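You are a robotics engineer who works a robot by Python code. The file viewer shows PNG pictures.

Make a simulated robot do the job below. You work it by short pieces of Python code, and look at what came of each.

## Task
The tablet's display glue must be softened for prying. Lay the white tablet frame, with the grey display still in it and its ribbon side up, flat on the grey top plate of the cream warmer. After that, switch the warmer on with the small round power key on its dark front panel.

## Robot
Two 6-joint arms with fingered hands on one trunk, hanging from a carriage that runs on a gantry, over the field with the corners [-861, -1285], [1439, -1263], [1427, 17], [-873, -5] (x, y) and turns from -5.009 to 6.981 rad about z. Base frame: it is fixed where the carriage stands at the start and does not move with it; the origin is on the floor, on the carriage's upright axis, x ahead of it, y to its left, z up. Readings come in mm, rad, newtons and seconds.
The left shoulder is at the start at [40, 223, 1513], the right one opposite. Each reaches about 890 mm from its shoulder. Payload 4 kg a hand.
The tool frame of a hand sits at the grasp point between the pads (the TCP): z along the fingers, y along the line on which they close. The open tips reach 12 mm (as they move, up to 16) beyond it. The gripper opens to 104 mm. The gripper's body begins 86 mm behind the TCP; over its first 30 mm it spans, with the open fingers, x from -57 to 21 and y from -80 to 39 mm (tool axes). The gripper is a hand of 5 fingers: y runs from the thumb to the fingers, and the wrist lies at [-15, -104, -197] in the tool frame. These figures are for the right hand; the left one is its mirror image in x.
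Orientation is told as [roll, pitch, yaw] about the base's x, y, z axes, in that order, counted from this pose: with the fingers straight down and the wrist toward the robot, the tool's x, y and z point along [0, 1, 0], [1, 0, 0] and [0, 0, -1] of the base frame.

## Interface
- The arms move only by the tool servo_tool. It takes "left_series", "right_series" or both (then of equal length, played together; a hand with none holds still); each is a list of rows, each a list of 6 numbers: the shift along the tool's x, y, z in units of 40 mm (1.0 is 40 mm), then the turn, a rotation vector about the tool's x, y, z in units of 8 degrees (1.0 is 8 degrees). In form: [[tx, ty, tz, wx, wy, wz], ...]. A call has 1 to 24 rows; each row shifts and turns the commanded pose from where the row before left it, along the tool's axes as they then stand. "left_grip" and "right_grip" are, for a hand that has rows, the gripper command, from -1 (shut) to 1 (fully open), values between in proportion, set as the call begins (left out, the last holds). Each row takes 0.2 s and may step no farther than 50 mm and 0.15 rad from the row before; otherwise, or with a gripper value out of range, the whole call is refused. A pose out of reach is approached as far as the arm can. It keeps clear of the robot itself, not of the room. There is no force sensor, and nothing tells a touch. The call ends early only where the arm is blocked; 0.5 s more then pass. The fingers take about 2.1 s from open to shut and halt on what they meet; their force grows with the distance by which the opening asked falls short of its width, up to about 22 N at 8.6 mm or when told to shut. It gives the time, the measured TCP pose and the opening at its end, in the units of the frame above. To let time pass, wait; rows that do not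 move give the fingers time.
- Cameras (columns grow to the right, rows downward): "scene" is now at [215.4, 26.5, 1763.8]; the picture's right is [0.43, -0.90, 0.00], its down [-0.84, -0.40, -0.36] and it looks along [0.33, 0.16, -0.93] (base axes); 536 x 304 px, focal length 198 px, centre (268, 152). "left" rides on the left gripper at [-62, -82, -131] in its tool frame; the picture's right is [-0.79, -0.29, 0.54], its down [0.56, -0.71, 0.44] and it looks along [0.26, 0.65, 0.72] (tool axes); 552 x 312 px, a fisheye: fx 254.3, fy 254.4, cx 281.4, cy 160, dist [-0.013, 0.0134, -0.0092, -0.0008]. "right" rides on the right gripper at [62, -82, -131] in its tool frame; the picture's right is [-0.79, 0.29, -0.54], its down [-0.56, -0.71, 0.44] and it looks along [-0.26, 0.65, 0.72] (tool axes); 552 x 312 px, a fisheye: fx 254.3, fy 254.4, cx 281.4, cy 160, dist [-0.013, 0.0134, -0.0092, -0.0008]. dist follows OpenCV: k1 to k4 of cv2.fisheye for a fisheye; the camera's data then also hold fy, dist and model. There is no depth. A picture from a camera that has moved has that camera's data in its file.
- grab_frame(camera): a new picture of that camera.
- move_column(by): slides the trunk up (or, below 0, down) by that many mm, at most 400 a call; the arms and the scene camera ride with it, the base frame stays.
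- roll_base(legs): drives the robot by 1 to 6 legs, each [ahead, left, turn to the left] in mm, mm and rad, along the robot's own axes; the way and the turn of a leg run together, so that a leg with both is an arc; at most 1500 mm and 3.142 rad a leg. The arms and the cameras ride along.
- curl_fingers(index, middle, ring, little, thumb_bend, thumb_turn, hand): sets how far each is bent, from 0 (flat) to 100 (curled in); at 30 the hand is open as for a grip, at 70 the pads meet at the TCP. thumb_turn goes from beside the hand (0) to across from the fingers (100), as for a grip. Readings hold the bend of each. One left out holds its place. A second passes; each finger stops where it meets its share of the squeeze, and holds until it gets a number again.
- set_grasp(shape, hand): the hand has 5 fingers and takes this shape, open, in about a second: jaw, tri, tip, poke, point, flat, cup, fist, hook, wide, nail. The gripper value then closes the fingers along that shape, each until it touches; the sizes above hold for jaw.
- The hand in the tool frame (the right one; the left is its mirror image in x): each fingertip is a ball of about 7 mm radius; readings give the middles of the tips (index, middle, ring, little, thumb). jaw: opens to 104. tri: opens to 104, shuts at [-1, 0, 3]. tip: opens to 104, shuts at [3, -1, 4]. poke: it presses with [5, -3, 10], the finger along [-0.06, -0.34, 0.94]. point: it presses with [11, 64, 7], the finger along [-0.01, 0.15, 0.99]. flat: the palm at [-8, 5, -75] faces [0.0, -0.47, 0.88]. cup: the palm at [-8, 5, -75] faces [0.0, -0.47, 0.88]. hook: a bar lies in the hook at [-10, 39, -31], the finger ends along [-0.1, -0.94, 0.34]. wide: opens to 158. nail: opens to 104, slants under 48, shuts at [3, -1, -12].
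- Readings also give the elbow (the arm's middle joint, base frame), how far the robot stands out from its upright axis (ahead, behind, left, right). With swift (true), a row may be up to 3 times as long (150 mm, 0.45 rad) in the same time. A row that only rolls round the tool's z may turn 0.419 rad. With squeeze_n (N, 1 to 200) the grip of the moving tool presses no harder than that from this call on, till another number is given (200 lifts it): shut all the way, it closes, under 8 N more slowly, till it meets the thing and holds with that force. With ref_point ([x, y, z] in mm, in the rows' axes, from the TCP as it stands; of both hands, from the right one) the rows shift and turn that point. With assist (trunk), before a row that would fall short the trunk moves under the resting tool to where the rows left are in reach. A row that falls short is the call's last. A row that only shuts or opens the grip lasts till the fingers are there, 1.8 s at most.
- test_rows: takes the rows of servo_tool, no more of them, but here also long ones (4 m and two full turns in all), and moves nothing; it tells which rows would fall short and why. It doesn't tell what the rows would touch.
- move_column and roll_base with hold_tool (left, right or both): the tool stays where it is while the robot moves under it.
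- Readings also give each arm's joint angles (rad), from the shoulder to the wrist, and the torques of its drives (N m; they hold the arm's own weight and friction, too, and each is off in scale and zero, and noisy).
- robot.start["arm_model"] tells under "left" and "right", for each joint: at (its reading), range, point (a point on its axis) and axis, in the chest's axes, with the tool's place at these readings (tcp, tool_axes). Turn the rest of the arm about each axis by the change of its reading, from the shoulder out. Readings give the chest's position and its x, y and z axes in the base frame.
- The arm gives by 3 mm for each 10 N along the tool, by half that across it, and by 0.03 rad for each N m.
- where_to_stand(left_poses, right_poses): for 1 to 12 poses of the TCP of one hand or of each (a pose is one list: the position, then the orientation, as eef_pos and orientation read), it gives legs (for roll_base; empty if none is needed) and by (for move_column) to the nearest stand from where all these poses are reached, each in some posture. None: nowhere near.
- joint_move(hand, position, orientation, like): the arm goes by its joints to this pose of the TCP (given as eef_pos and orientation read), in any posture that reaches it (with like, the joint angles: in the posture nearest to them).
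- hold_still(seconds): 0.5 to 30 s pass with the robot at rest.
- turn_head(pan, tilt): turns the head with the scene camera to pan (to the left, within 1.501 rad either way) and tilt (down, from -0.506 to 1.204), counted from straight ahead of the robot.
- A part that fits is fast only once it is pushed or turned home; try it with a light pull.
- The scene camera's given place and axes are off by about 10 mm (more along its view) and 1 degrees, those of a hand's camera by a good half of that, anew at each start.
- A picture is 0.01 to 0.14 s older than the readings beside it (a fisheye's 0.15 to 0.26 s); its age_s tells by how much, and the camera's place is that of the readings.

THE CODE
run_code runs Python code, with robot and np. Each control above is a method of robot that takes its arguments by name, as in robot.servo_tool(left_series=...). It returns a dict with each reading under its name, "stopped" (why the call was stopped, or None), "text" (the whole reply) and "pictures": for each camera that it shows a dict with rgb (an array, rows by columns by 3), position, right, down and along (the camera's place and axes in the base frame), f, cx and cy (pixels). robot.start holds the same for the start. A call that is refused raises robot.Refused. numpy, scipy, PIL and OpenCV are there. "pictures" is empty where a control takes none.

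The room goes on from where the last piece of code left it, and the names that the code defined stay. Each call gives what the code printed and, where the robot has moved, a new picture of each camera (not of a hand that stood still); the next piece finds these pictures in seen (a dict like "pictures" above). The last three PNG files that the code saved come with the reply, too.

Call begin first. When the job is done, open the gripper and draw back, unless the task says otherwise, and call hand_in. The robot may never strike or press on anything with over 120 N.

Request:
begin()

```text
The code runs in /workdir/runs/start0.
time: 0.0
left_eef_pos: [280.8, 352.5, 937.3]
left_orientation: [0.0, 0.002, 0.0]
left_gripper_width: 103.7
left_shape: jaw
left_bend: [30.0, 30.0, 30.0, 30.0, 30.0, 98.0]
left_fingertips: [[-11.1, 58.5, 3.4], [9.9, 59.1, 2.7], [30.6, 58.3, 0.5], [55.0, 54.5, -18.0], [0.0, -59.1, 2.6]]
left_joint angles: [-0.623, 0.333, 0.0, 1.967, 0.154, -0.688, 0.201]
left_joint torques: [-0.55, 4.6, -0.25, 6.24, -0.99, 0.76, 0.0]
left_elbow: [-126.5, 334.3, 1231.8]
right_eef_pos: [622.6, 33.1, 936.4]
right_orientation: [0.0, 0.0, -0.001]
right_gripper_width: 103.7
right_shape: jaw
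right_bend: [30.0, 30.0, 30.0, 30.0, 30.0, 98.0]
right_fingertips: [[10.7, 57.6, 2.6], [-10.6, 59.7, 3.8], [-31.0, 59.4, 0.4], [-55.0, 54.9, -17.7], [-0.1, -58.7, 1.7]]
right_joint angles: [0.661, -0.302, 0.0, 0.564, 2.625, 0.646, -2.71]
right_joint torques: [15.4, -7.26, 1.75, 5.97, 0.59, -0.64, 0.14]
right_elbow: [266.0, -121.6, 1271.9]
trunk travel left (down, up): [-686.0, 114.0]
robot x, y, heading: [0.1, -0.2, -0.002]
stands out: [698.0, 194.0, 414.0, 292.0]
chest position: [-0.2, -0.1, 1513.4]
chest axes: [[1.0, 0.0, 0.0], [0.0, 1.0, 0.0], [0.0, 0.0, 1.0]]
head pan, tilt: [0.447, 1.201]
at 0 s; pictures: scene, right, left
```

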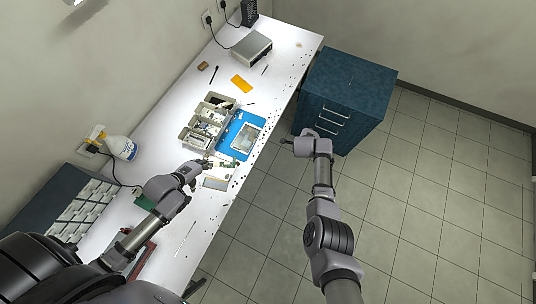

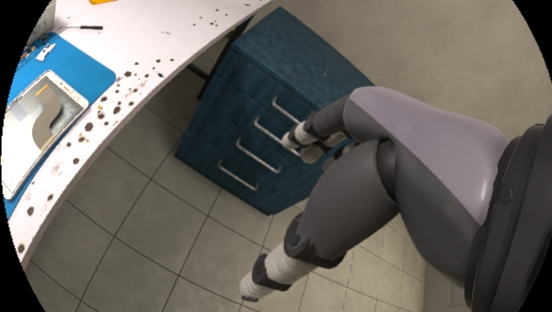

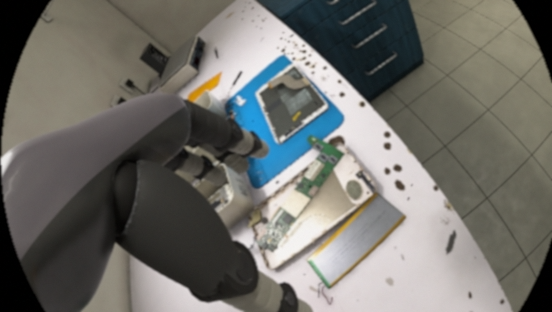

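```python
import numpy as np, cv2, json
from PIL import Image
from scipy.spatial.transform import Rotation as Rot
np.set_printoptions(precision=3, suppress=True, linewidth=200)
S=robot.start
print(S.keys())
for k,v in S['pictures'].items():
    print(k,{a:(b if a!='rgb' else b.shape) for a,b in v.items()})
print(json.dumps(S['arm_model'],default=str))
def up(p,name,box=None,s=3):
    im=Image.fromarray(p['rgb'])
    if box: im=im.crop(box)
    im=im.resize((im.width*s,im.height*s),Image.LANCZOS); im.save(name)
up(S['pictures']['scene'],'a.png',(130,0,340,220),5)
up(S['pictures']['left'],'b.png',None,3)
up(S['pictures']['right'],'c.png',None,3)
```

```text
dict_keys(['stopped', 'text', 'time', 'left_eef_pos', 'left_orientation', 'left_gripper_width', 'left_shape', 'left_bend', 'left_fingertips', 'left_joint angles', 'left_joint torques', 'left_elbow', 'right_eef_pos', 'right_orientation', 'right_gripper_width', 'right_shape', 'right_bend', 'right_fingertips', 'right_joint angles', 'right_joint torques', 'right_elbow', 'trunk travel left (down, up)', 'robot x, y, heading', 'stands out', 'chest position', 'chest axes', 'head pan, tilt', 'pictures', 'arm_model'])
scene {'position': array([ 215.4,   26.5, 1763.8]), 'right': array([ 0.432, -0.902,  0.   ]), 'down': array([-0.841, -0.403, -0.362]), 'along': array([ 0.327,  0.157, -0.932]), 'f': 197.5, 'cx': 268.0, 'cy': 152.0, 'age_s': 0.035, 'rgb': (304, 536, 3)}
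right {'position': array([ 540. ,   94.9, 1066.7]), 'right': array([ 0.287, -0.788,  0.544]), 'down': array([-0.706, -0.558, -0.436]), 'along': array([ 0.647, -0.259, -0.717]), 'f': 254.3, 'cx': 281.4, 'cy': 160.0, 'fy': 254.4, 'dist': array([-0.013,  0.013, -0.009, -0.001]), 'model': 'fisheye', 'age_s': 0.208, 'rgb': (312, 552, 3)}
left {'position': array([ 197.8,  290.5, 1069.7]), 'right': array([-0.29 , -0.789, -0.542]), 'down': array([-0.706,  0.558, -0.436]), 'along': array([ 0.647,  0.256, -0.719]), 'f': 254.3, 'cx': 281.4, 'cy': 160.0, 'fy': 254.4, 'dist': array([-0.013,  0.013, -0.009, -0.001]), 'model': 'fisheye', 'age_s': 0.243, 'rgb': (312, 552, 3)}
{"left": {"at": [-0.62343, 0.33249, 0.0, 1.96716, 0.15324, -0.68818, 0.20001], "range": [[-1.15192, 2.96706], [-0.40143, 2.56563], [0.0, 0.0], [0.03491, 2.51327], [-2.86234, 2.86234], [-2.00713, 2.00713], [-3.00197, 3.00197]], "point": [[40.0, 152.3, 0.0], [40.0, 223.0, 0.0], [-17.0, 256.7, -79.2], [-125.3, 335.3, -281.7], [-36.2, 332.0, -333.9], [175.8, 366.8, -377.3], [208.9, 366.8, -421.3]], "axis": [[0.0, -1.0, 0.0], [0.8118, 0.0, -0.5839], [0.0, 0.0, 0.0], [-0.1906, -0.9452, -0.265], [-0.962, 0.1261, 0.2423], [-0.1585, -0.9801, -0.1195], [-0.6018, 0.0, 0.7986]], "slides": [false, false, false, false, false, false, false], "tcp": [280.2, 351.8, -574.6], "tool_axes": [[-0.0001, 1.0, 0.0], [1.0, 0.0001, 0.0], [0.0, 0.0, -1.0]]}, "right": {"at": [0.66113, -0.30212, 0.0, 0.56426, 2.62463, 0.64612, -2.71067], "range": [[-1.15192, 2.96706], [-0.40143, 2.56563], [0.0, 0.0], [0.03491, 2.51327], [-2.86234, 2.86234], [-2.00713, 2.00713], [-3.00197, 3.00197]], "point": [[40.0, -152.4, 0.0], [40.0, -223.0, 0.0], [100.5, -192.3, -77.8], [265.6, -120.6, -240.7], [345.6, -90.9, -299.1], [517.4, 18.7, -379.7], [550.5, 18.7, -423.6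]], "axis": [[0.0, -1.0, 0.0], [-0.7893, 0.0, -0.6139], [0.0, 0.0, 0.0], [0.1827, -0.9547, -0.2348], [0.9174, 0.2514, -0.3085], [-0.3335, 0.9086, -0.2515], [0.6018, -0.0001, -0.7986]], "slides": [false, false, false, false, false, false, false], "tcp": [621.8, 33.7, -576.9], "tool_axes": [[0.0, 1.0, -0.0001], [1.0, 0.0, 0.0], [0.0, -0.0001, -1.0]]}}
at 0 s; pictures: a.png, b.png, c.png
```

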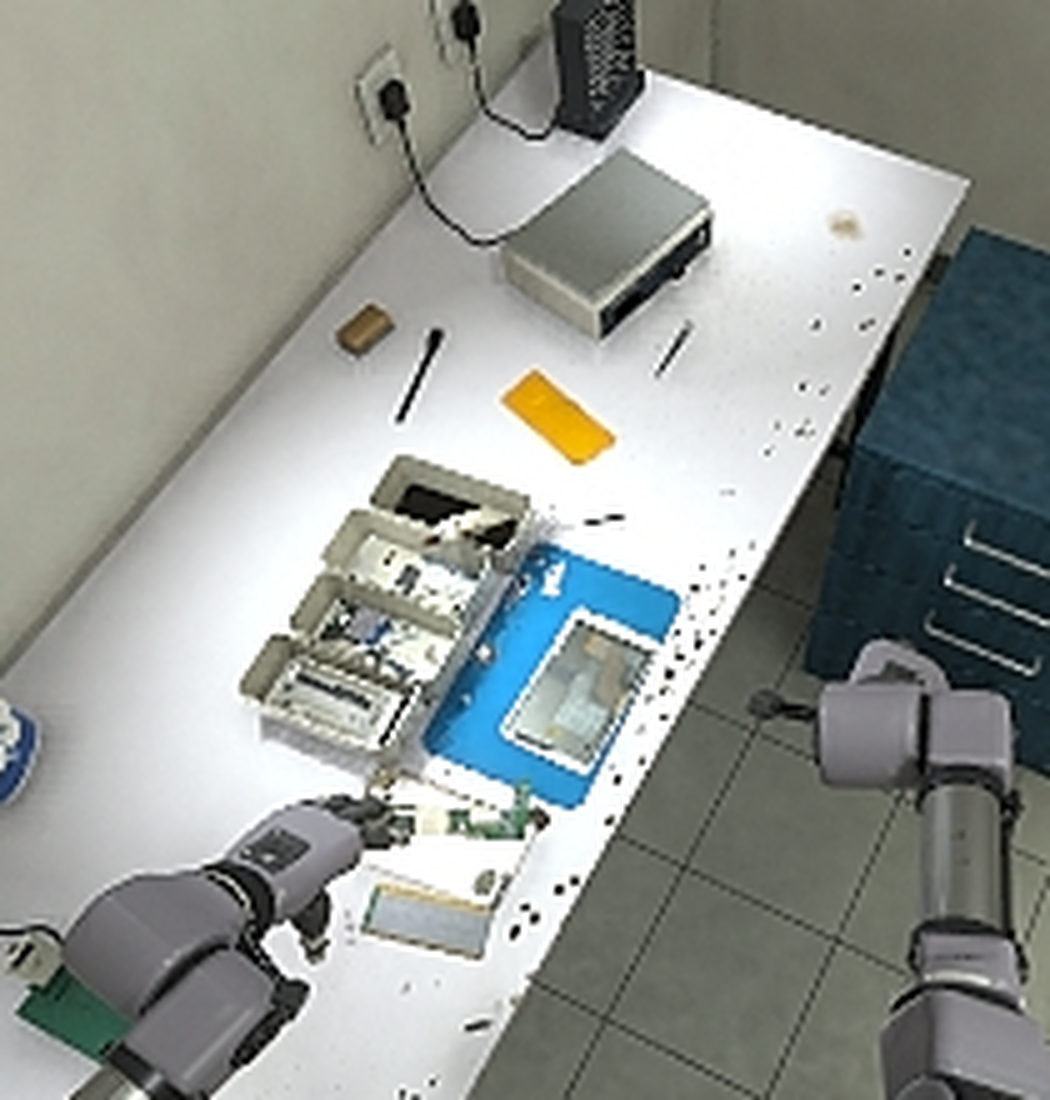

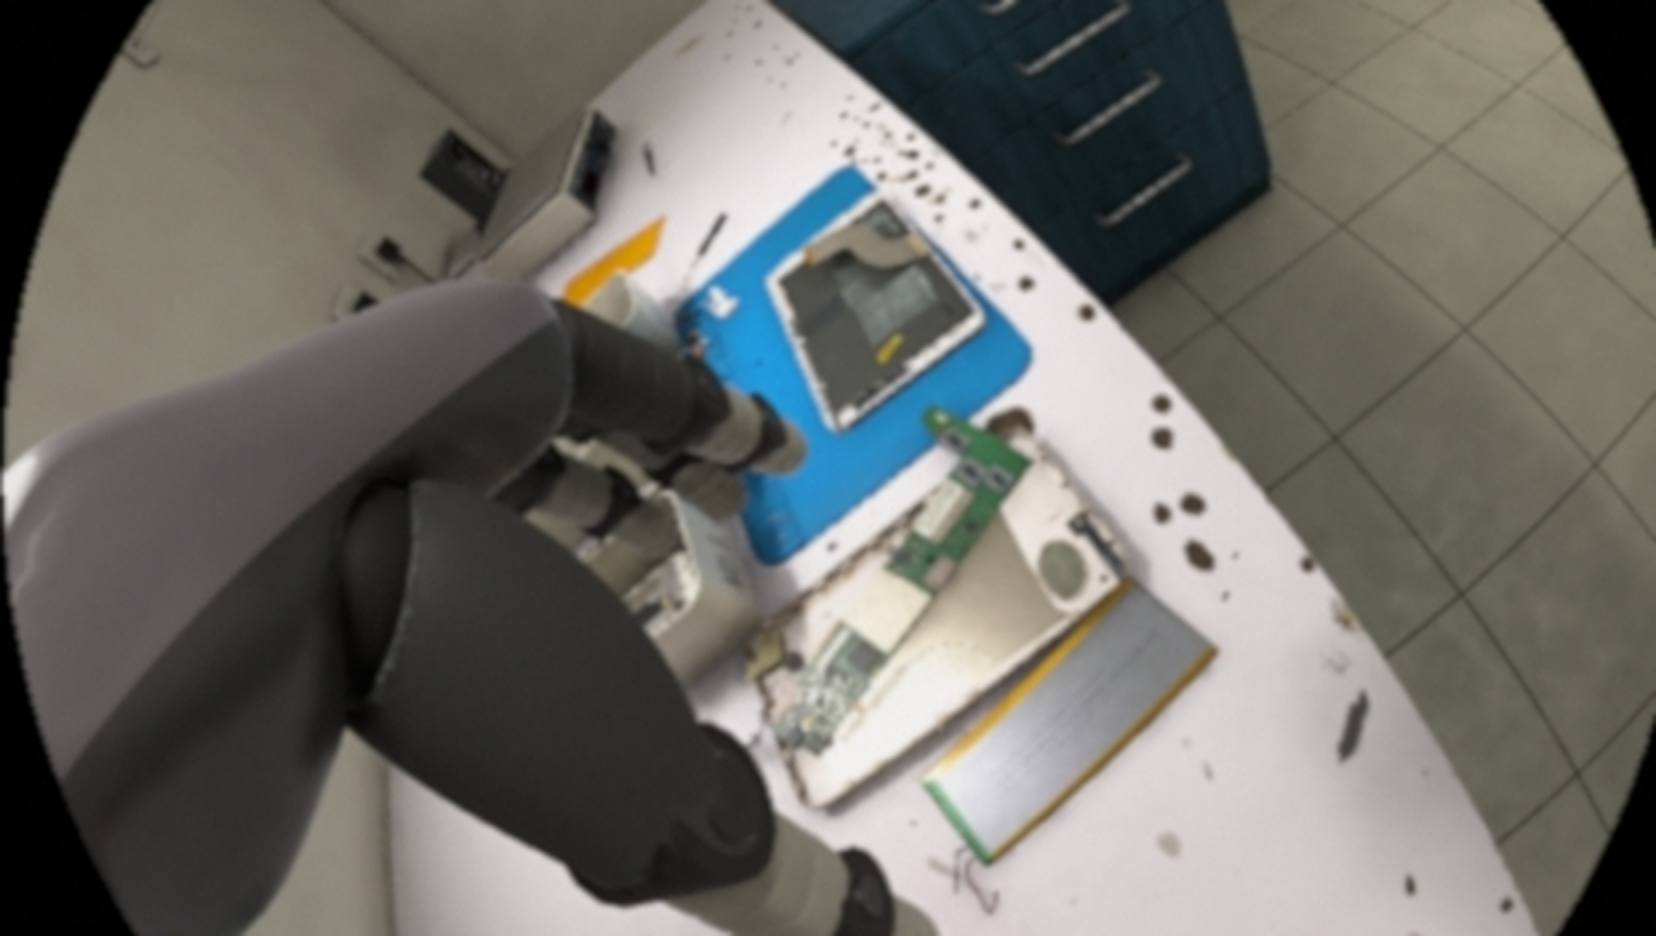

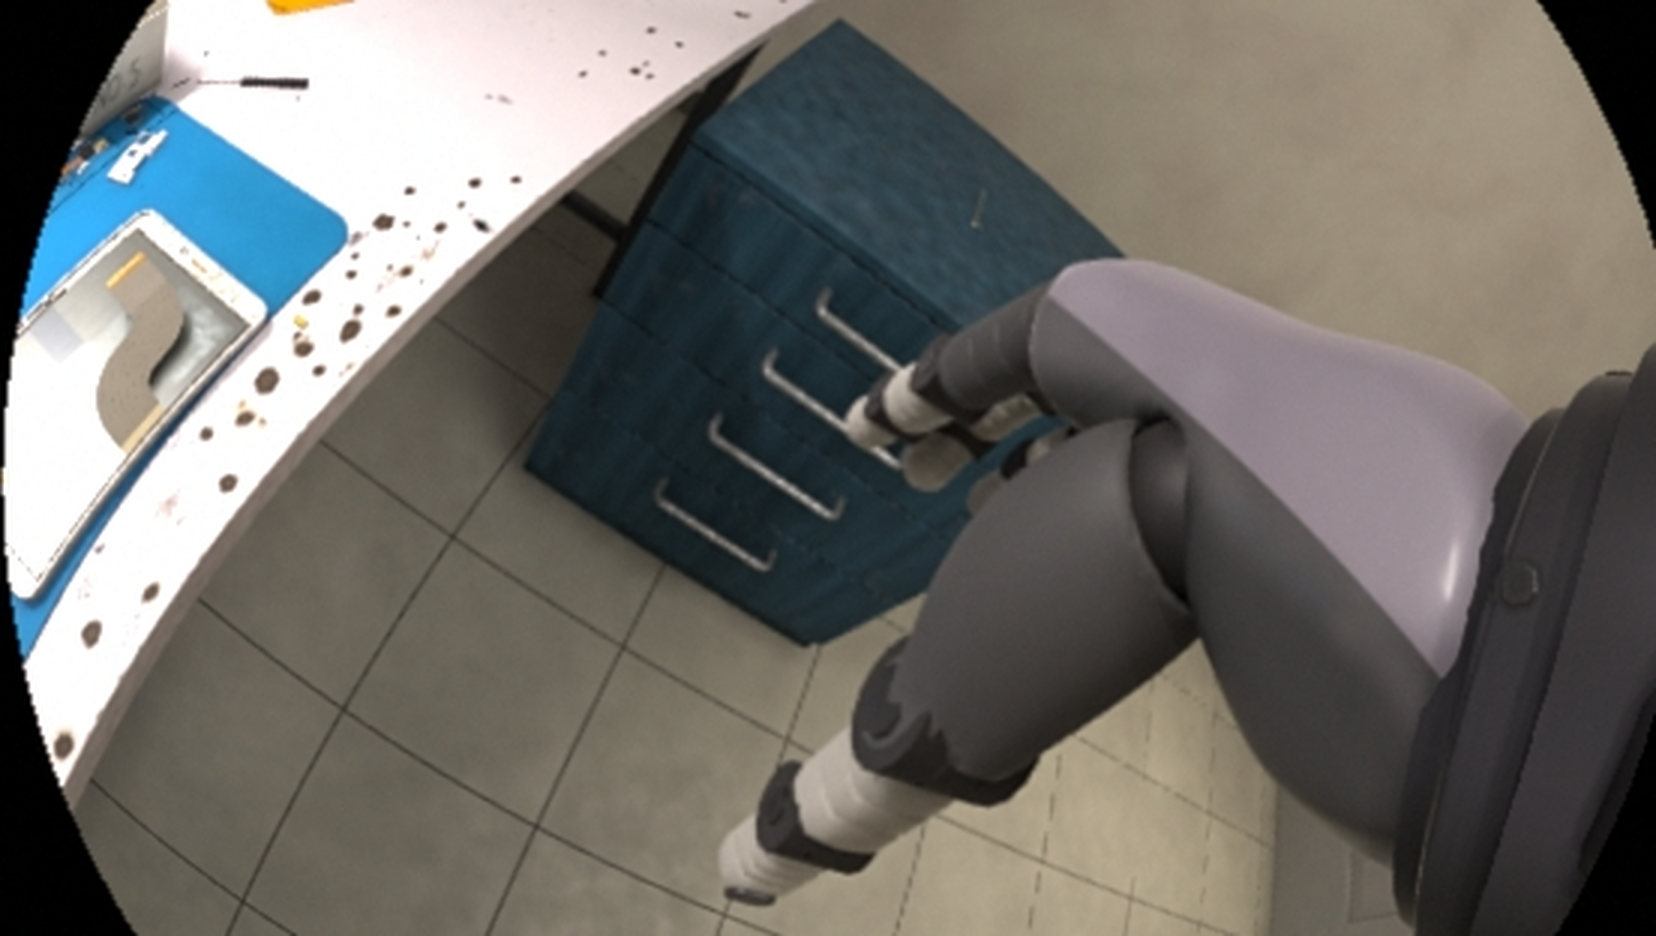

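```python
def ray(p,u,v):
    if p.get('model')=='fisheye':
        K=np.array([[p['f'],0,p['cx']],[0,p['fy'],p['cy']],[0,0,1.]])
        xd=(u-p['cx'])/p['f']; yd=(v-p['cy'])/p['fy']; td=np.hypot(xd,yd); t=td; k=p['dist']
        for i in range(20):
            t=t-(t*(1+k[0]*t**2+k[1]*t**4+k[2]*t**6+k[3]*t**8)-td)/(1+3*k[0]*t**2+5*k[1]*t**4+7*k[2]*t**6+9*k[3]*t**8)
        s=np.sin(t)/max(td,1e-9); d=np.array([xd*s,yd*s,np.cos(t)])
    else:
        d=np.array([(u-p['cx'])/p['f'],(v-p['cy'])/p['f'],1.])
    w=d[0]*np.array(p['right'])+d[1]*np.array(p['down'])+d[2]*np.array(p['along'])
    return np.array(p['position'],float), w/np.linalg.norm(w)
def proj(p,X):
    X=np.atleast_2d(X)-p['position']
    x=X@p['right']; y=X@p['down']; z=X@p['along']
    if p.get('model')=='fisheye':
        r=np.hypot(x,y); t=np.arctan2(r,z); k=p['dist']
        td=t*(1+k[0]*t**2+k[1]*t**4+k[2]*t**6+k[3]*t**8); td=np.where(t>1.35,10,td)
        return np.stack([p['cx']+p['f']*td*x/np.maximum(r,1e-9),p['cy']+p['fy']*td*y/np.maximum(r,1e-9)],-1)
    return np.stack([p['cx']+p['f']*x/z,p['cy']+p['f']*y/z],-1)
def onz(p,u,v,z):
    o,d=ray(p,u,v); return o+d*(z-o[2])/d[2]
def tri(obs):
    A=np.zeros((3,3)); b=np.zeros(3); R=[ray(*o) for o in obs]
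    for o,d in R:
        M=np.eye(3)-np.outer(d,d); A+=M; b+=M@o
    X=np.linalg.solve(A,b)
    return X,[round(float(np.linalg.norm(np.cross(X-o,d))),1) for o,d in R]
def U(u,v,s=3,ox=0,oy=0): return (ox+(u+.5)/s-.5, oy+(v+.5)/s-.5)
P0=S['pictures']
sc=lambda u,v:(P0['scene'],*U(u,v,5,130,0)); le=lambda u,v:(P0['left'],*U(u,v)); ri=lambda u,v:(P0['right'],*U(u,v))
print(tri([sc(580,610),le(768,277),ri(146,210)]))
print(tri([sc(665,643),le(880,197),ri(270,308)]))
print(tri([sc(585,773),le(988,315),ri(20,603)]))
print(tri([sc(502,735),le(835,432)]))
print('warmer',tri([sc(598,303),le(560,192)]),tri([sc(712,205),le(592,108)]),tri([sc(598,340),le(590,218)]))
```

```text
(array([691.911, 393.384, 756.238]), [8.0, 5.5, 7.2])
(array([697.673, 287.689, 750.755]), [7.0, 3.8, 6.1])
(array([513.781, 285.578, 757.926]), [12.0, 5.9, 7.7])
(array([502.305, 392.345, 771.279]), [1.2, 1.2])
warmer (array([1053.424,  564.843,  818.474]), [6.0, 6.0]) (array([1273.875,  511.129,  814.32 ]), [7.2, 7.2]) (array([1038.829,  561.111,  772.206]), [5.4, 5.4])
at 0 s; pictures: none, as the robot has not moved
```

```python
r=robot.turn_head(pan=1.5,tilt=1.0); print(r['text']); 
p1=r['pictures'].get('scene') or robot.grab_frame(camera='scene')['pictures']['scene']
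up(p1,'a.png',None,3)
r=robot.turn_head(pan=0.6,tilt=0.75)
p2=r['pictures'].get('scene') or robot.grab_frame(camera='scene')['pictures']['scene']
up(p2,'b.png',None,3)
```

```text
time: 1.7
left_eef_pos: [280.8, 352.5, 937.3]
left_orientation: [0.0, 0.002, 0.0]
left_gripper_width: 103.7
left_shape: jaw
left_bend: [30.0, 30.0, 30.0, 30.0, 30.0, 98.0]
left_fingertips: [[-11.1, 58.5, 3.4], [9.9, 59.1, 2.7], [30.6, 58.3, 0.5], [55.0, 54.5, -18.0], [0.0, -59.1, 2.6]]
left_joint angles: [-0.623, 0.333, 0.0, 1.967, 0.154, -0.688, 0.201]
left_joint torques: [-0.57, 4.66, -0.24, 6.3, -1.01, 0.75, -0.01]
left_elbow: [-126.5, 334.3, 1231.8]
right_eef_pos: [622.6, 33.1, 936.3]
right_orientation: [0.0, 0.0, -0.001]
right_gripper_width: 103.7
right_shape: jaw
right_bend: [30.0, 30.0, 30.0, 30.0, 30.0, 98.0]
right_fingertips: [[10.7, 57.6, 2.6], [-10.6, 59.7, 3.8], [-31.0, 59.4, 0.4], [-55.0, 54.9, -17.7], [-0.1, -58.7, 1.7]]
right_joint angles: [0.661, -0.302, 0.0, 0.564, 2.625, 0.646, -2.71]
right_joint torques: [15.32, -7.23, 1.5, 6.67, 0.54, -0.66, 0.08]
right_elbow: [266.0, -121.6, 1271.9]
trunk travel left (down, up): [-686.0, 114.0]
robot x, y, heading: [0.1, -0.2, -0.002]
stands out: [698.0, 194.0, 414.0, 292.0]
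chest position: [-0.2, -0.1, 1513.4]
chest axes: [[1.0, 0.0, 0.0], [0.0, 1.0, 0.0], [0.0, 0.0, 1.0]]
head pan, tilt: [1.497, 1.002]
at 3 s; pictures: scene, a.png, b.png
```

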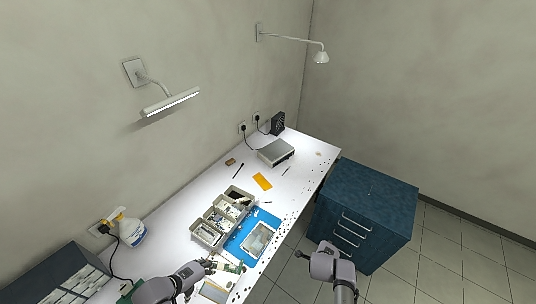

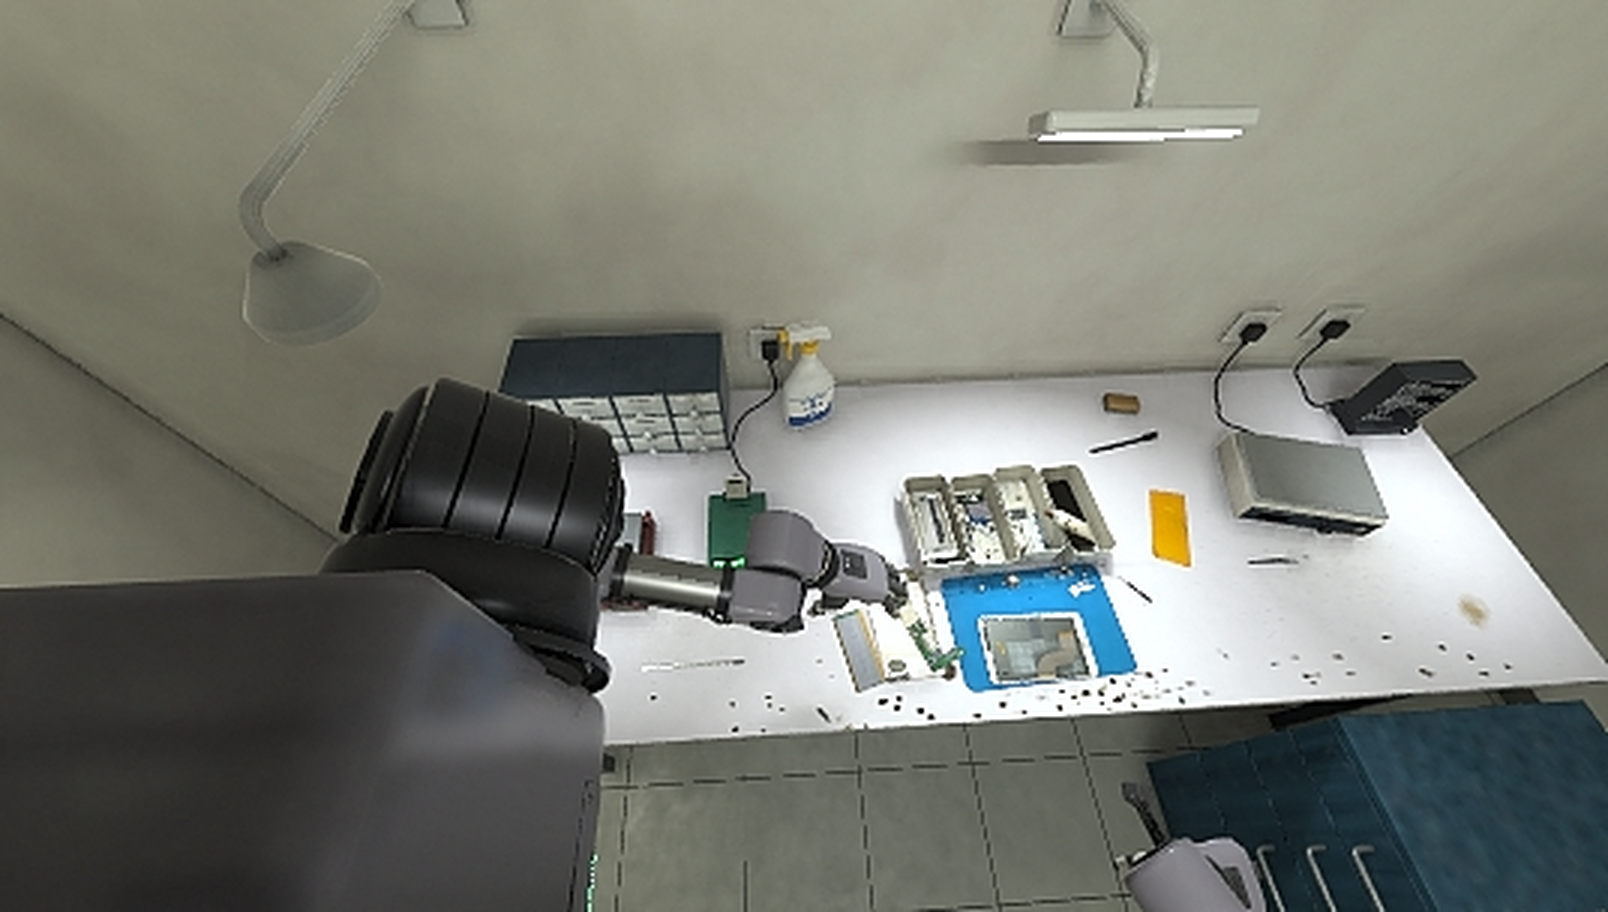

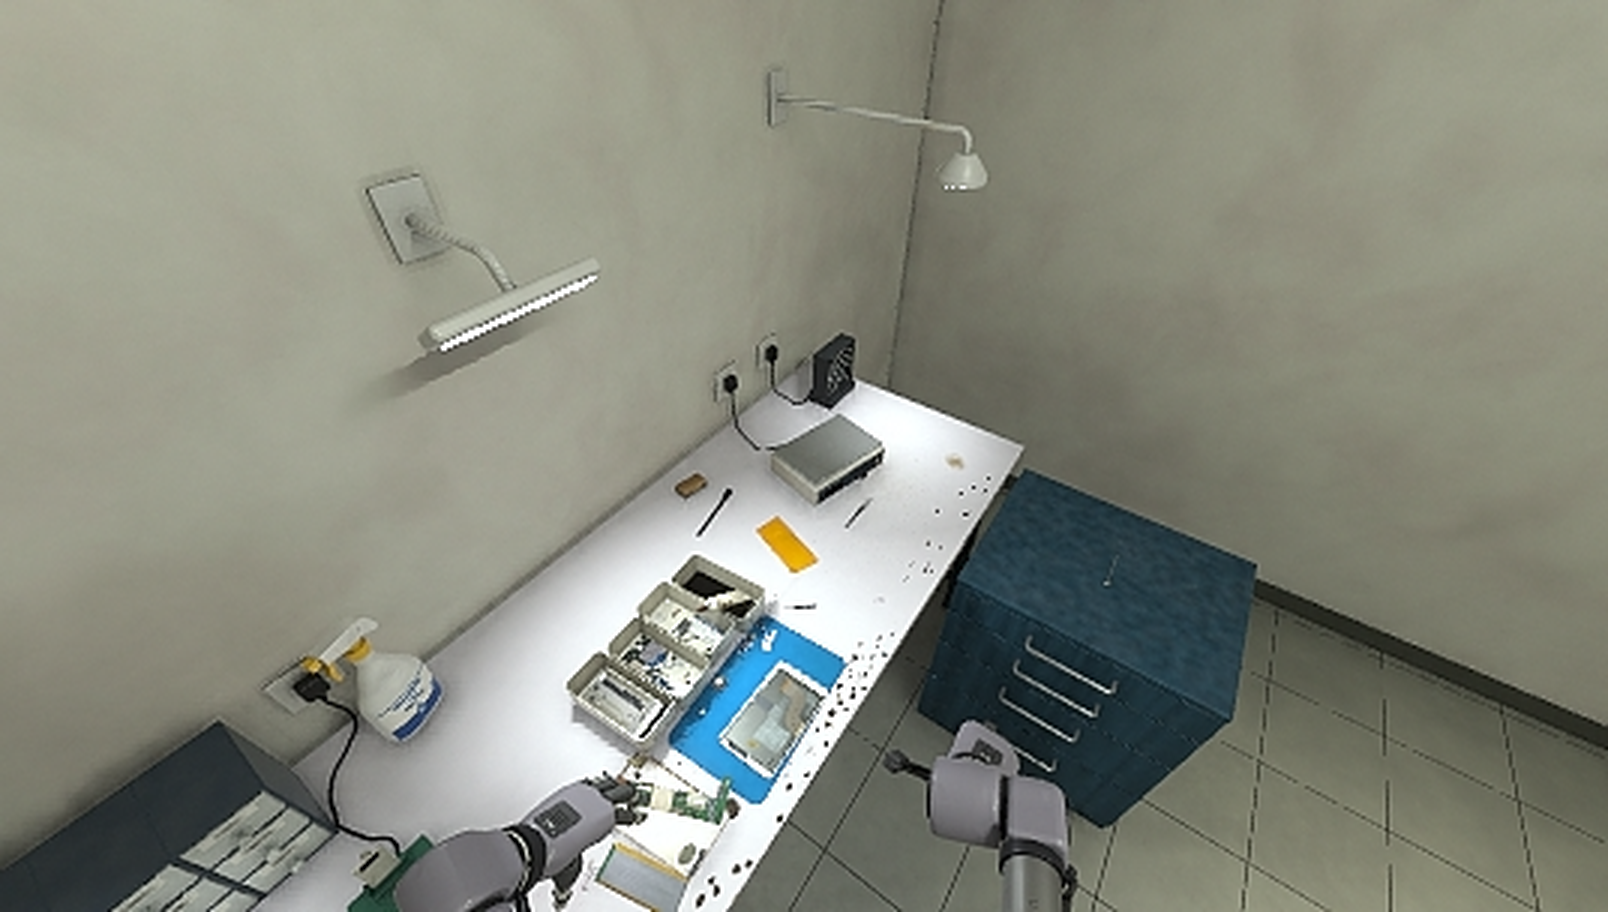

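```python
print(p1['position'],p2['position'])
a=lambda u,v:(p1,*U(u,v)); b=lambda u,v:(p2,*U(u,v))
print('bar lamp',tri([a(1035,135),b(428,350)]),tri([a(1256,120),b(600,268)]))
for n,(u,v) in dict(wall1=(840,385),wall2=(1200,372),front1=(620,742),front2=(1600,680)).items(): print(n,onz(p1,*U(u,v),750))
for n,(u,v) in dict(c1=(1022,445),c2=(860,380)).items(): print(n,onz(p2,*U(u,v),750))
for (u,v) in [(778,97),(962,185),(405,218)]:
    o,d=ray(*b(u,v)); print([ (o+d*(y-o[1])/d[1]).round() for y in (500,700,950)])
for (u,v) in [(310,310),(440,10)]:
    o,d=ray(*a(u,v)); print([ (o+d*(y-o[1])/d[1]).round() for y in (500,700,950)])
print('cab',tri([b(958,572),sc(860,450),ri(695,140)]),tri([b(1027,470),ri(840,20)]))
h=np.pi/2
print(robot.where_to_stand(right_poses=[[605,340,760,0,0,h],[605,340,900,0,0,h]]))
print(robot.where_to_stand(right_poses=[[1180,610,820,0,0,h-0.24],[1180,610,900,0,0,h-.24]]))
```

```text
[ 165.7   77.5 1777.7] [ 237.5   53.1 1799.4]
bar lamp (array([ 451.707,  679.028, 1447.23 ]), [10.1, 10.1]) (array([ 687.293,  680.646, 1449.516]), [7.2, 7.2])
wall1 [305.712 918.693 750.   ]
wall2 [1124.018  896.782  750.   ]
front1 [-115.712  223.765  750.   ]
front2 [1497.545  199.182  750.   ]
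c1 [1532.139  241.889  750.   ]
c2 [1542.983  747.079  750.   ]
[array([ 837.,  500., 1645.]), array([1105.,  700., 1576.]), array([1440.,  950., 1490.])]
[array([1451.,  500., 1385.]), array([1994.,  700., 1200.]), array([2673.,  950.,  968.])]
[array([ 415.,  500., 1646.]), array([ 495.,  700., 1578.]), array([ 595.,  950., 1492.])]
[array([-242.,  500., 1407.]), array([-435.,  700., 1232.]), array([-676.,  950., 1012.])]
[array([ -18.,  500., 1627.]), array([-105.,  700., 1555.]), array([-213.,  950., 1466.])]
cab (array([1088.839,  207.084,  699.128]), [14.9, 11.5, 4.1]) (array([1481.413,  204.728,  719.34 ]), [1.9, 1.9])
{'stopped': None, 'text': 'legs: [[0.0, 0.0, 1.047]]\nby: -400.0', 'legs': [[0.0, 0.0, 1.047]], 'by': -400.0, 'pictures': {}}
{'stopped': None, 'text': 'legs: [[750.0, 0.0, 0.0], [0.0, 0.0, 1.571]]\nby: -300.0', 'legs': [[750.0, 0.0, 0.0], [0.0, 0.0, 1.571]], 'by': -300.0, 'pictures': {}}
at 3 s; pictures: scene
```

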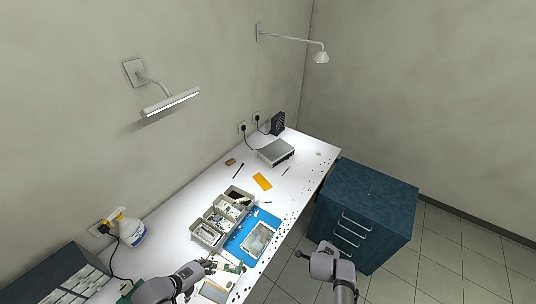

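```python
R0=np.array([[0,1,0],[1,0,0],[0,0,-1.]]).T
def Rof(o): return Rot.from_euler('xyz',o).as_matrix()@R0
def oof(R): return Rot.from_matrix(R@R0.T).as_euler('xyz')
last=dict(r) if 'right_eef_pos' in r else dict(S)
def upd(r):
    global last
    if 'right_eef_pos' in r: last=r
    if r.get('stopped'): print('STOPPED:',r['stopped'])
    return r
def pose(hand): return np.array(last[hand+'_eef_pos'],float),Rof(last[hand+'_orientation'])
def mkrows(p0,Ra,p1,Rb,step=30,astep=0.12,n=None):
    rv=Rot.from_matrix(Ra.T@Rb).as_rotvec()
    if n is None: n=int(max(1,np.ceil(np.linalg.norm(p1-p0)/step),np.ceil(np.linalg.norm(rv)/astep)))
    rows=[];R=Ra.copy()
    for i in range(n):
        d=R.T@((p1-p0)/n)
        rows.append([*(d/40),*(rv/n/np.radians(8))]); R=R@Rot.from_rotvec(rv/n).as_matrix()
    return [[float(x) for x in r] for r in rows]
def st(hand=None):
    for h in ([hand] if hand else ['left','right']):
        print(h,last[h+'_eef_pos'],last[h+'_orientation'],'w',last[h+'_gripper_width'],'q',last[h+'_joint angles'],'elb',last[h+'_elbow'])
    print('t',last['time'],'base',last['robot x, y, heading'],'chest',last['chest position'])
def go(hand,p=None,o=None,step=30,astep=0.12,test=False,R=None,**kw):
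    p0,Ra=pose(hand)
    p1=p0 if p is None else np.array(p,float)
    Rb=R if R is not None else (Ra if o is None else Rof(o))
    rows=mkrows(p0,Ra,p1,Rb,step,astep)
    if test:
        rows=mkrows(p0,Ra,p1,Rb,n=min(24,len(rows)))
        t=robot.test_rows(**{hand+'_series':rows}); print(t['text']); return t
    for i in range(0,len(rows),24):
        r=upd(robot.servo_tool(**{hand+'_series':rows[i:i+24]},**kw))
        if r.get('stopped'): break
    return r
go('left',[300,260,1130],[0,0,0],test=True)
go('right',[420,-150,1100],[0,0,0],test=True)
```

```text
left hand would fall short: row 7, 8 (row 7: joint 3 at its end (1 is at the shoulder); short by 5.0 mm and 0.0 rad; another posture of the arm reaches the last pose; with assist the robot looks for a place from which the rows are in reach)
left fingertips at the last pose, as now bent (base frame): [[357.0, 248.0, 1128.0], [358.0, 269.0, 1127.0], [358.0, 290.0, 1131.0], [354.0, 314.0, 1149.0], [240.0, 259.0, 1129.0]]
right hand would fall short: row 1, 2, 3, 4, 5, 6, 7, 8, 9, 10, 11 (row 1: the arm would meet the robot's body; short by 22.0 mm and 0.0 rad; no clear posture reaches the last pose from here; it does with the tool turned by [0.192, 0.192, 0.0] rad about the base axes; with assist the robot looks for a place from which the rows are in reach)
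right fingertips at the last pose, as now bent (base frame): [[478.0, -139.0, 1097.0], [479.0, -160.0, 1096.0], [479.0, -181.0, 1100.0], [475.0, -205.0, 1118.0], [361.0, -150.0, 1098.0]]
at 3 s; pictures: scene
```

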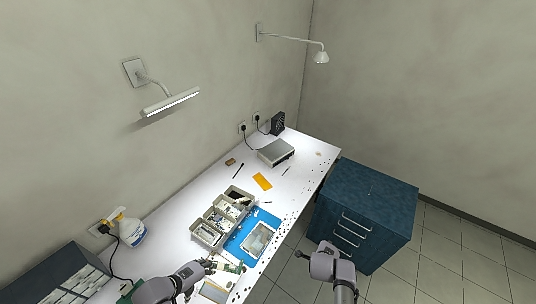

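```python
from scipy.optimize import least_squares
AM=S['arm_model']
def fk(hand,q,full=False):
    m=AM[hand]; R=np.eye(3); t=np.zeros(3); pts=[]
    for i in range(7):
        ax=np.array(m['axis'][i]); pt=np.array(m['point'][i])
        pts.append(R@pt+t)
        if np.linalg.norm(ax)<.5: continue
        Ri=Rot.from_rotvec(ax/np.linalg.norm(ax)*(q[i]-m['at'][i])).as_matrix()
        t=R@(pt-Ri@pt)+t; R=R@Ri
    p=R@np.array(m['tcp'])+t; Rt=R@np.array(m['tool_axes']).T
    return (p,Rt,pts) if full else (p,Rt)
def chest(base=None,z=None):
    b=last['robot x, y, heading'] if base is None else base
    z=last['chest position'][2] if z is None else z
    return np.array([b[0],b[1],z]),Rot.from_euler('z',b[2]).as_matrix()
IDX=[0,1,3,4,5,6]
def ik(hand,p,R,base=None,z=None,n=16,q0=None):
    c,Rc=chest(base,z); pl=Rc.T@(np.array(p)-c); Rl=Rc.T@R
    rg=np.array(AM[hand]['range'])[IDX]; sols=[]; rs=np.random.RandomState(0)
    def f(x):
        q=np.zeros(7); q[IDX]=x; a,b=fk(hand,q)
        return np.r_[(a-pl)/200,Rot.from_matrix(b.T@Rl).as_rotvec()]
    for k in range(n if q0 is None else 1):
        x0=rs.uniform(rg[:,0],rg[:,1]) if q0 is None else np.clip(np.array(q0)[IDX],rg[:,0]+1e-3,rg[:,1]-1e-3)
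        s=least_squares(f,x0,bounds=(rg[:,0],rg[:,1]),max_nfev=60)
        if s.cost<1e-6:
            q=np.zeros(7); q[IDX]=s.x
            if not any(np.abs(q-o).max()<.05 for o in sols): sols.append(q)
    return sols
import time
t0=time.time()
for p,o in [([300,260,1050],[0,0,0]),([380,300,1080],[0,0,0])]:
    print('L',p,ik('left',p,Rof(o)))
for p,o in [([420,-250,1030],[0,0,0]),([500,-230,1000],[0,0,0])]:
    print('R',p,ik('right',p,Rof(o)))
for z in (1513,1400,1300):
    print(z,ik('right',[605,340,760],Rof([0,0,h]),[350,-80,h],z))
    print(z,ik('right',[1180,610,820],Rof([0,0,h-.24]),[850,0,h-.24],z))
print(time.time()-t0)
```

```text
L [300, 260, 1050] [array([-0.535, -0.067,  0.   ,  2.355, -0.029, -1.174, -0.049]), array([-0.534,  0.722,  0.   ,  2.299, -2.848,  1.048, -2.606])]
L [380, 300, 1080] [array([-0.283,  0.181,  0.   ,  2.264,  0.11 , -1.329,  0.121]), array([-0.28 ,  0.817,  0.   ,  2.135, -2.629,  1.099, -2.686])]
R [420, -250, 1030] [array([-0.165, -0.09 ,  0.   ,  2.025, -0.065, -1.212, -0.044]), array([-0.163,  0.421,  0.   ,  1.972, -2.824,  1.136, -2.967])]
R [500, -230, 1000] [array([ 0.05 , -0.124,  0.   ,  1.696, -0.114, -1.099, -0.019])]
1513 [array([ 0.058, -0.027,  0.   ,  0.837, -0.09 , -0.249,  0.073]), array([ 0.067,  0.143,  0.   ,  0.666, -2.17 ,  0.145,  2.254])]
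1513 []
1400 [array([-0.143, -0.039,  0.   ,  1.489, -0.042, -0.7  ,  0.005])]
1400 [array([ 0.733, -0.144,  0.   ,  0.382, -0.309, -0.49 ,  0.287])]
1300 [array([-0.186, -0.054,  0.   ,  1.858, -0.043, -1.026, -0.018])]
1300 [array([ 0.588, -0.177,  0.   ,  1.001, -0.217, -0.953,  0.117])]
16.634114503860474
at 3 s; pictures: none, as the robot has not moved
```

```python
go('left',[370,300,1080],[0,0,0]); 
r=upd(robot.joint_move(hand='right',position=[450,-250,1040],orientation=[0,0,0],like=[-0.1,-0.09,0,1.95,-0.07,-1.2,0])); st()
```

```text
left [369.9, 299.2, 1080.7] [0.0, 0.002, 0.0] w 103.8 q [-0.312, 0.176, 0.0, 2.29, 0.103, -1.326, 0.119] elb [-34.9, 285.7, 1181.0]
right [449.1, -249.8, 1040.3] [0.003, 0.005, -0.003] w 103.5 q [-0.075, -0.08, 0.0, 1.97, -0.065, -1.253, -0.028] elb [43.0, -196.6, 1169.7]
t 8.8 base [0.1, -0.2, -0.002] chest [0.0, -0.1, 1513.8]
at 9 s; pictures: scene, right, left
```

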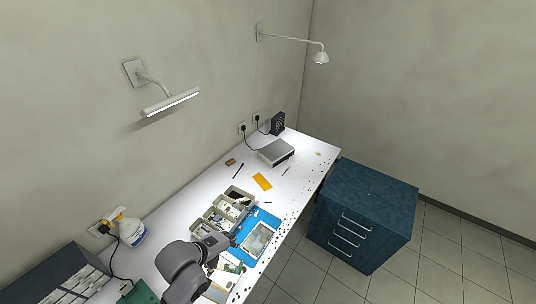

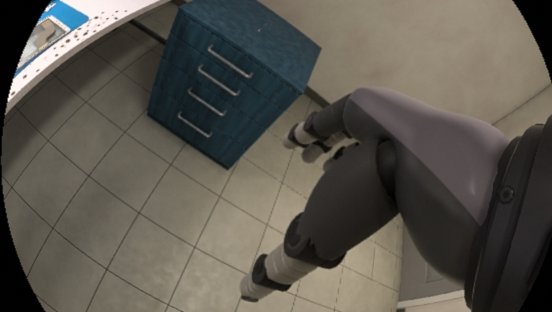

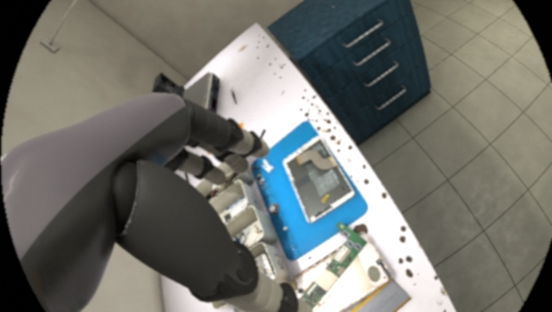

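```python
PL1=seen['left']
r=upd(robot.roll_base(legs=[[380,-110,0],[0,0,np.pi/2]])); st()
r=upd(robot.move_column(by=-120)); st()
r=upd(robot.turn_head(pan=-0.5,tilt=1.1))
p3=robot.grab_frame(camera='scene')['pictures']['scene']; up(p3,'a.png',None,3)
pr=robot.grab_frame(camera='right')['pictures']['right']; up(pr,'b.png',None,3)
```

```text
left [85.4, 261.7, 1081.1] [0.001, 0.001, 1.561] w 103.8 q [-0.312, 0.176, 0.0, 2.29, 0.103, -1.326, 0.119] elb [93.9, -144.5, 1181.1]
right [633.8, 336.2, 1040.4] [0.0, 0.005, 1.56] w 103.5 q [-0.073, -0.082, 0.0, 1.969, -0.063, -1.253, -0.031] elb [574.5, -67.3, 1167.6]
t 15.1 base [381.9, -110.8, 1.562] chest [378.9, -108.7, 1513.1]
left [84.3, 262.8, 961.2] [0.001, 0.001, 1.563] w 103.8 q [-0.314, 0.175, 0.0, 2.29, 0.103, -1.325, 0.119] elb [100.2, -143.6, 1060.8]
right [634.1, 338.2, 920.7] [0.003, 0.004, 1.561] w 103.5 q [-0.073, -0.082, 0.0, 1.969, -0.063, -1.253, -0.031] elb [578.6, -67.5, 1049.1]
t 17.2 base [381.9, -110.8, 1.563] chest [379.7, -110.5, 1394.7]
at 19 s; pictures: scene, right, left, a.png, b.png
```

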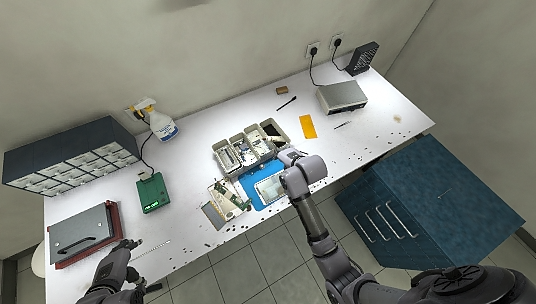

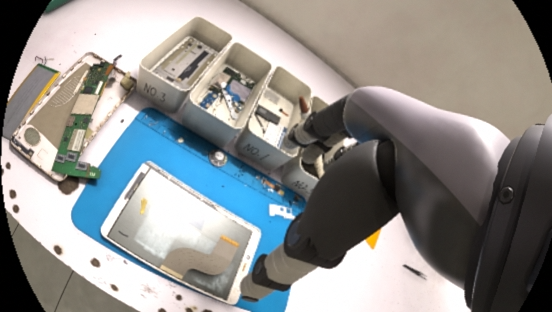

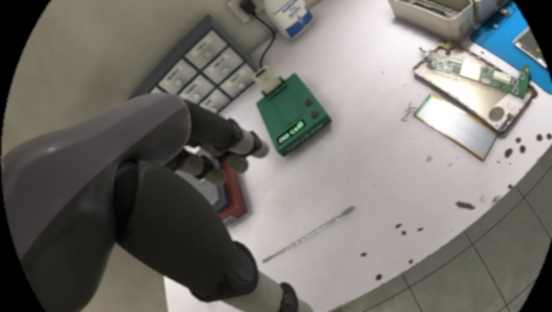

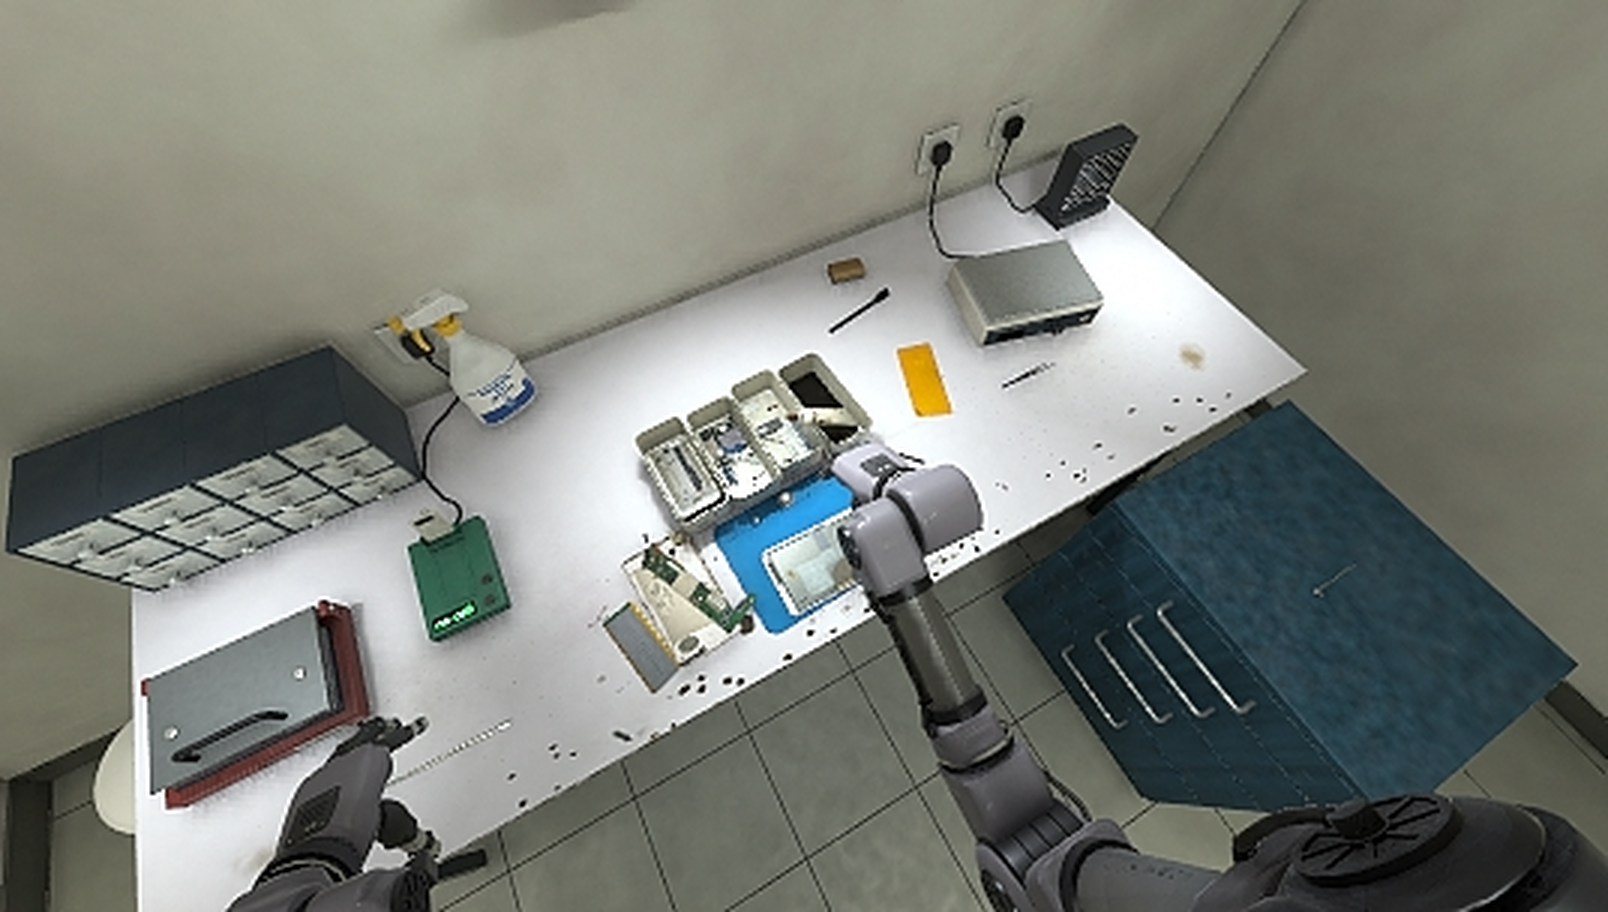

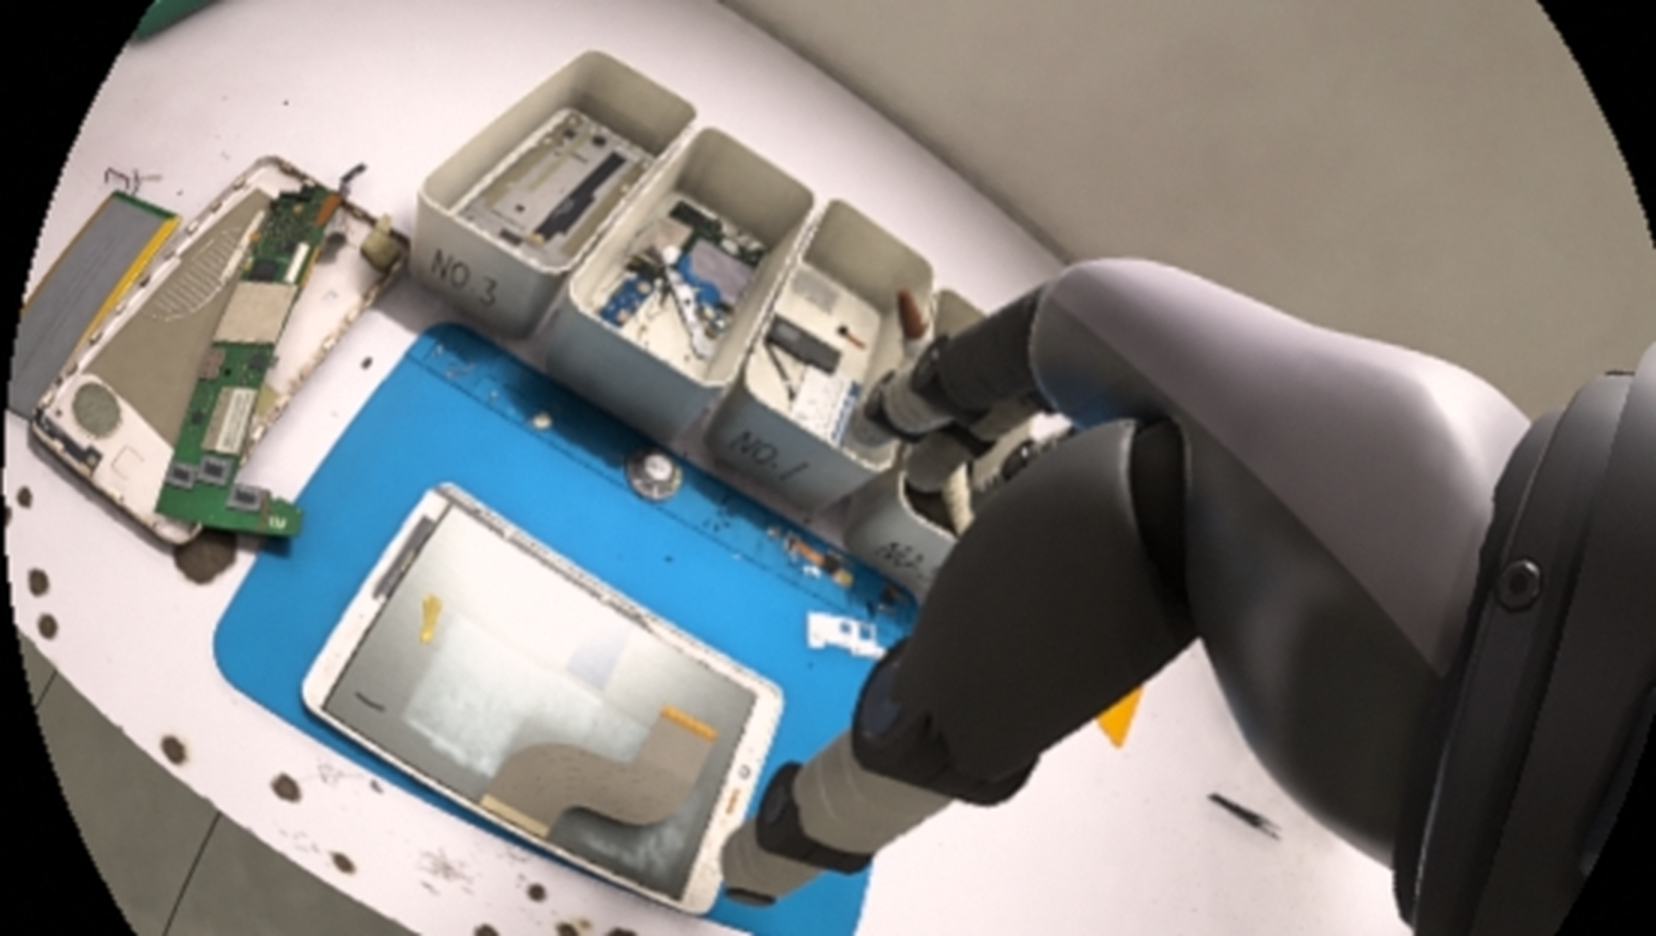

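```python
V=[]
def snap(hand='right',name=None,s=3,box=None):
    robot.hold_still(seconds=0.5)
    r=robot.grab_frame(camera=hand); p=dict(r['pictures'][hand]); 
    if 'right_eef_pos' in r: upd(r)
    p['tcp']=pose(hand if hand!='scene' else 'right'); V.append(p)
    if name: up(p,name,box,s)
    return p
snap()
go('right',[660,260,880],[0,0,h]); snap(name='a.png'); st('right')
go('right',[560,250,860],[0,0,h-0.35]); snap(name='b.png'); st('right')
go('right',[740,260,850],[0,0,h+0.3]); snap(name='c.png'); st('right')
```

```text
right [659.8, 261.2, 880.3] [0.002, 0.001, 1.567] w 103.5 q [-0.326, 0.033, 0.0, 2.056, 0.028, -1.084, 0.009] elb [612.5, -155.7, 1058.8]
t 20.7 base [381.9, -110.8, 1.563] chest [379.7, -110.5, 1394.6]
right [621.8, 256.0, 871.8] [-0.003, -0.004, 1.439] w 103.5 q [-0.335, -0.19, 0.0, 2.014, -0.209, -1.023, 0.047] elb [536.6, -155.0, 1066.8]
t 22.0 base [382.0, -110.8, 1.563] chest [380.1, -110.5, 1394.6]
right [739.7, 261.0, 849.2] [0.005, 0.0, 1.871] w 103.5 q [-0.342, 0.457, 0.0, 1.908, 0.56, -0.899, -0.209] elb [753.4, -148.7, 1093.3]
t 23.9 base [381.9, -110.8, 1.563] chest [379.8, -110.4, 1394.6]
at 24 s; pictures: scene, right, a.png, b.png, c.png
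```

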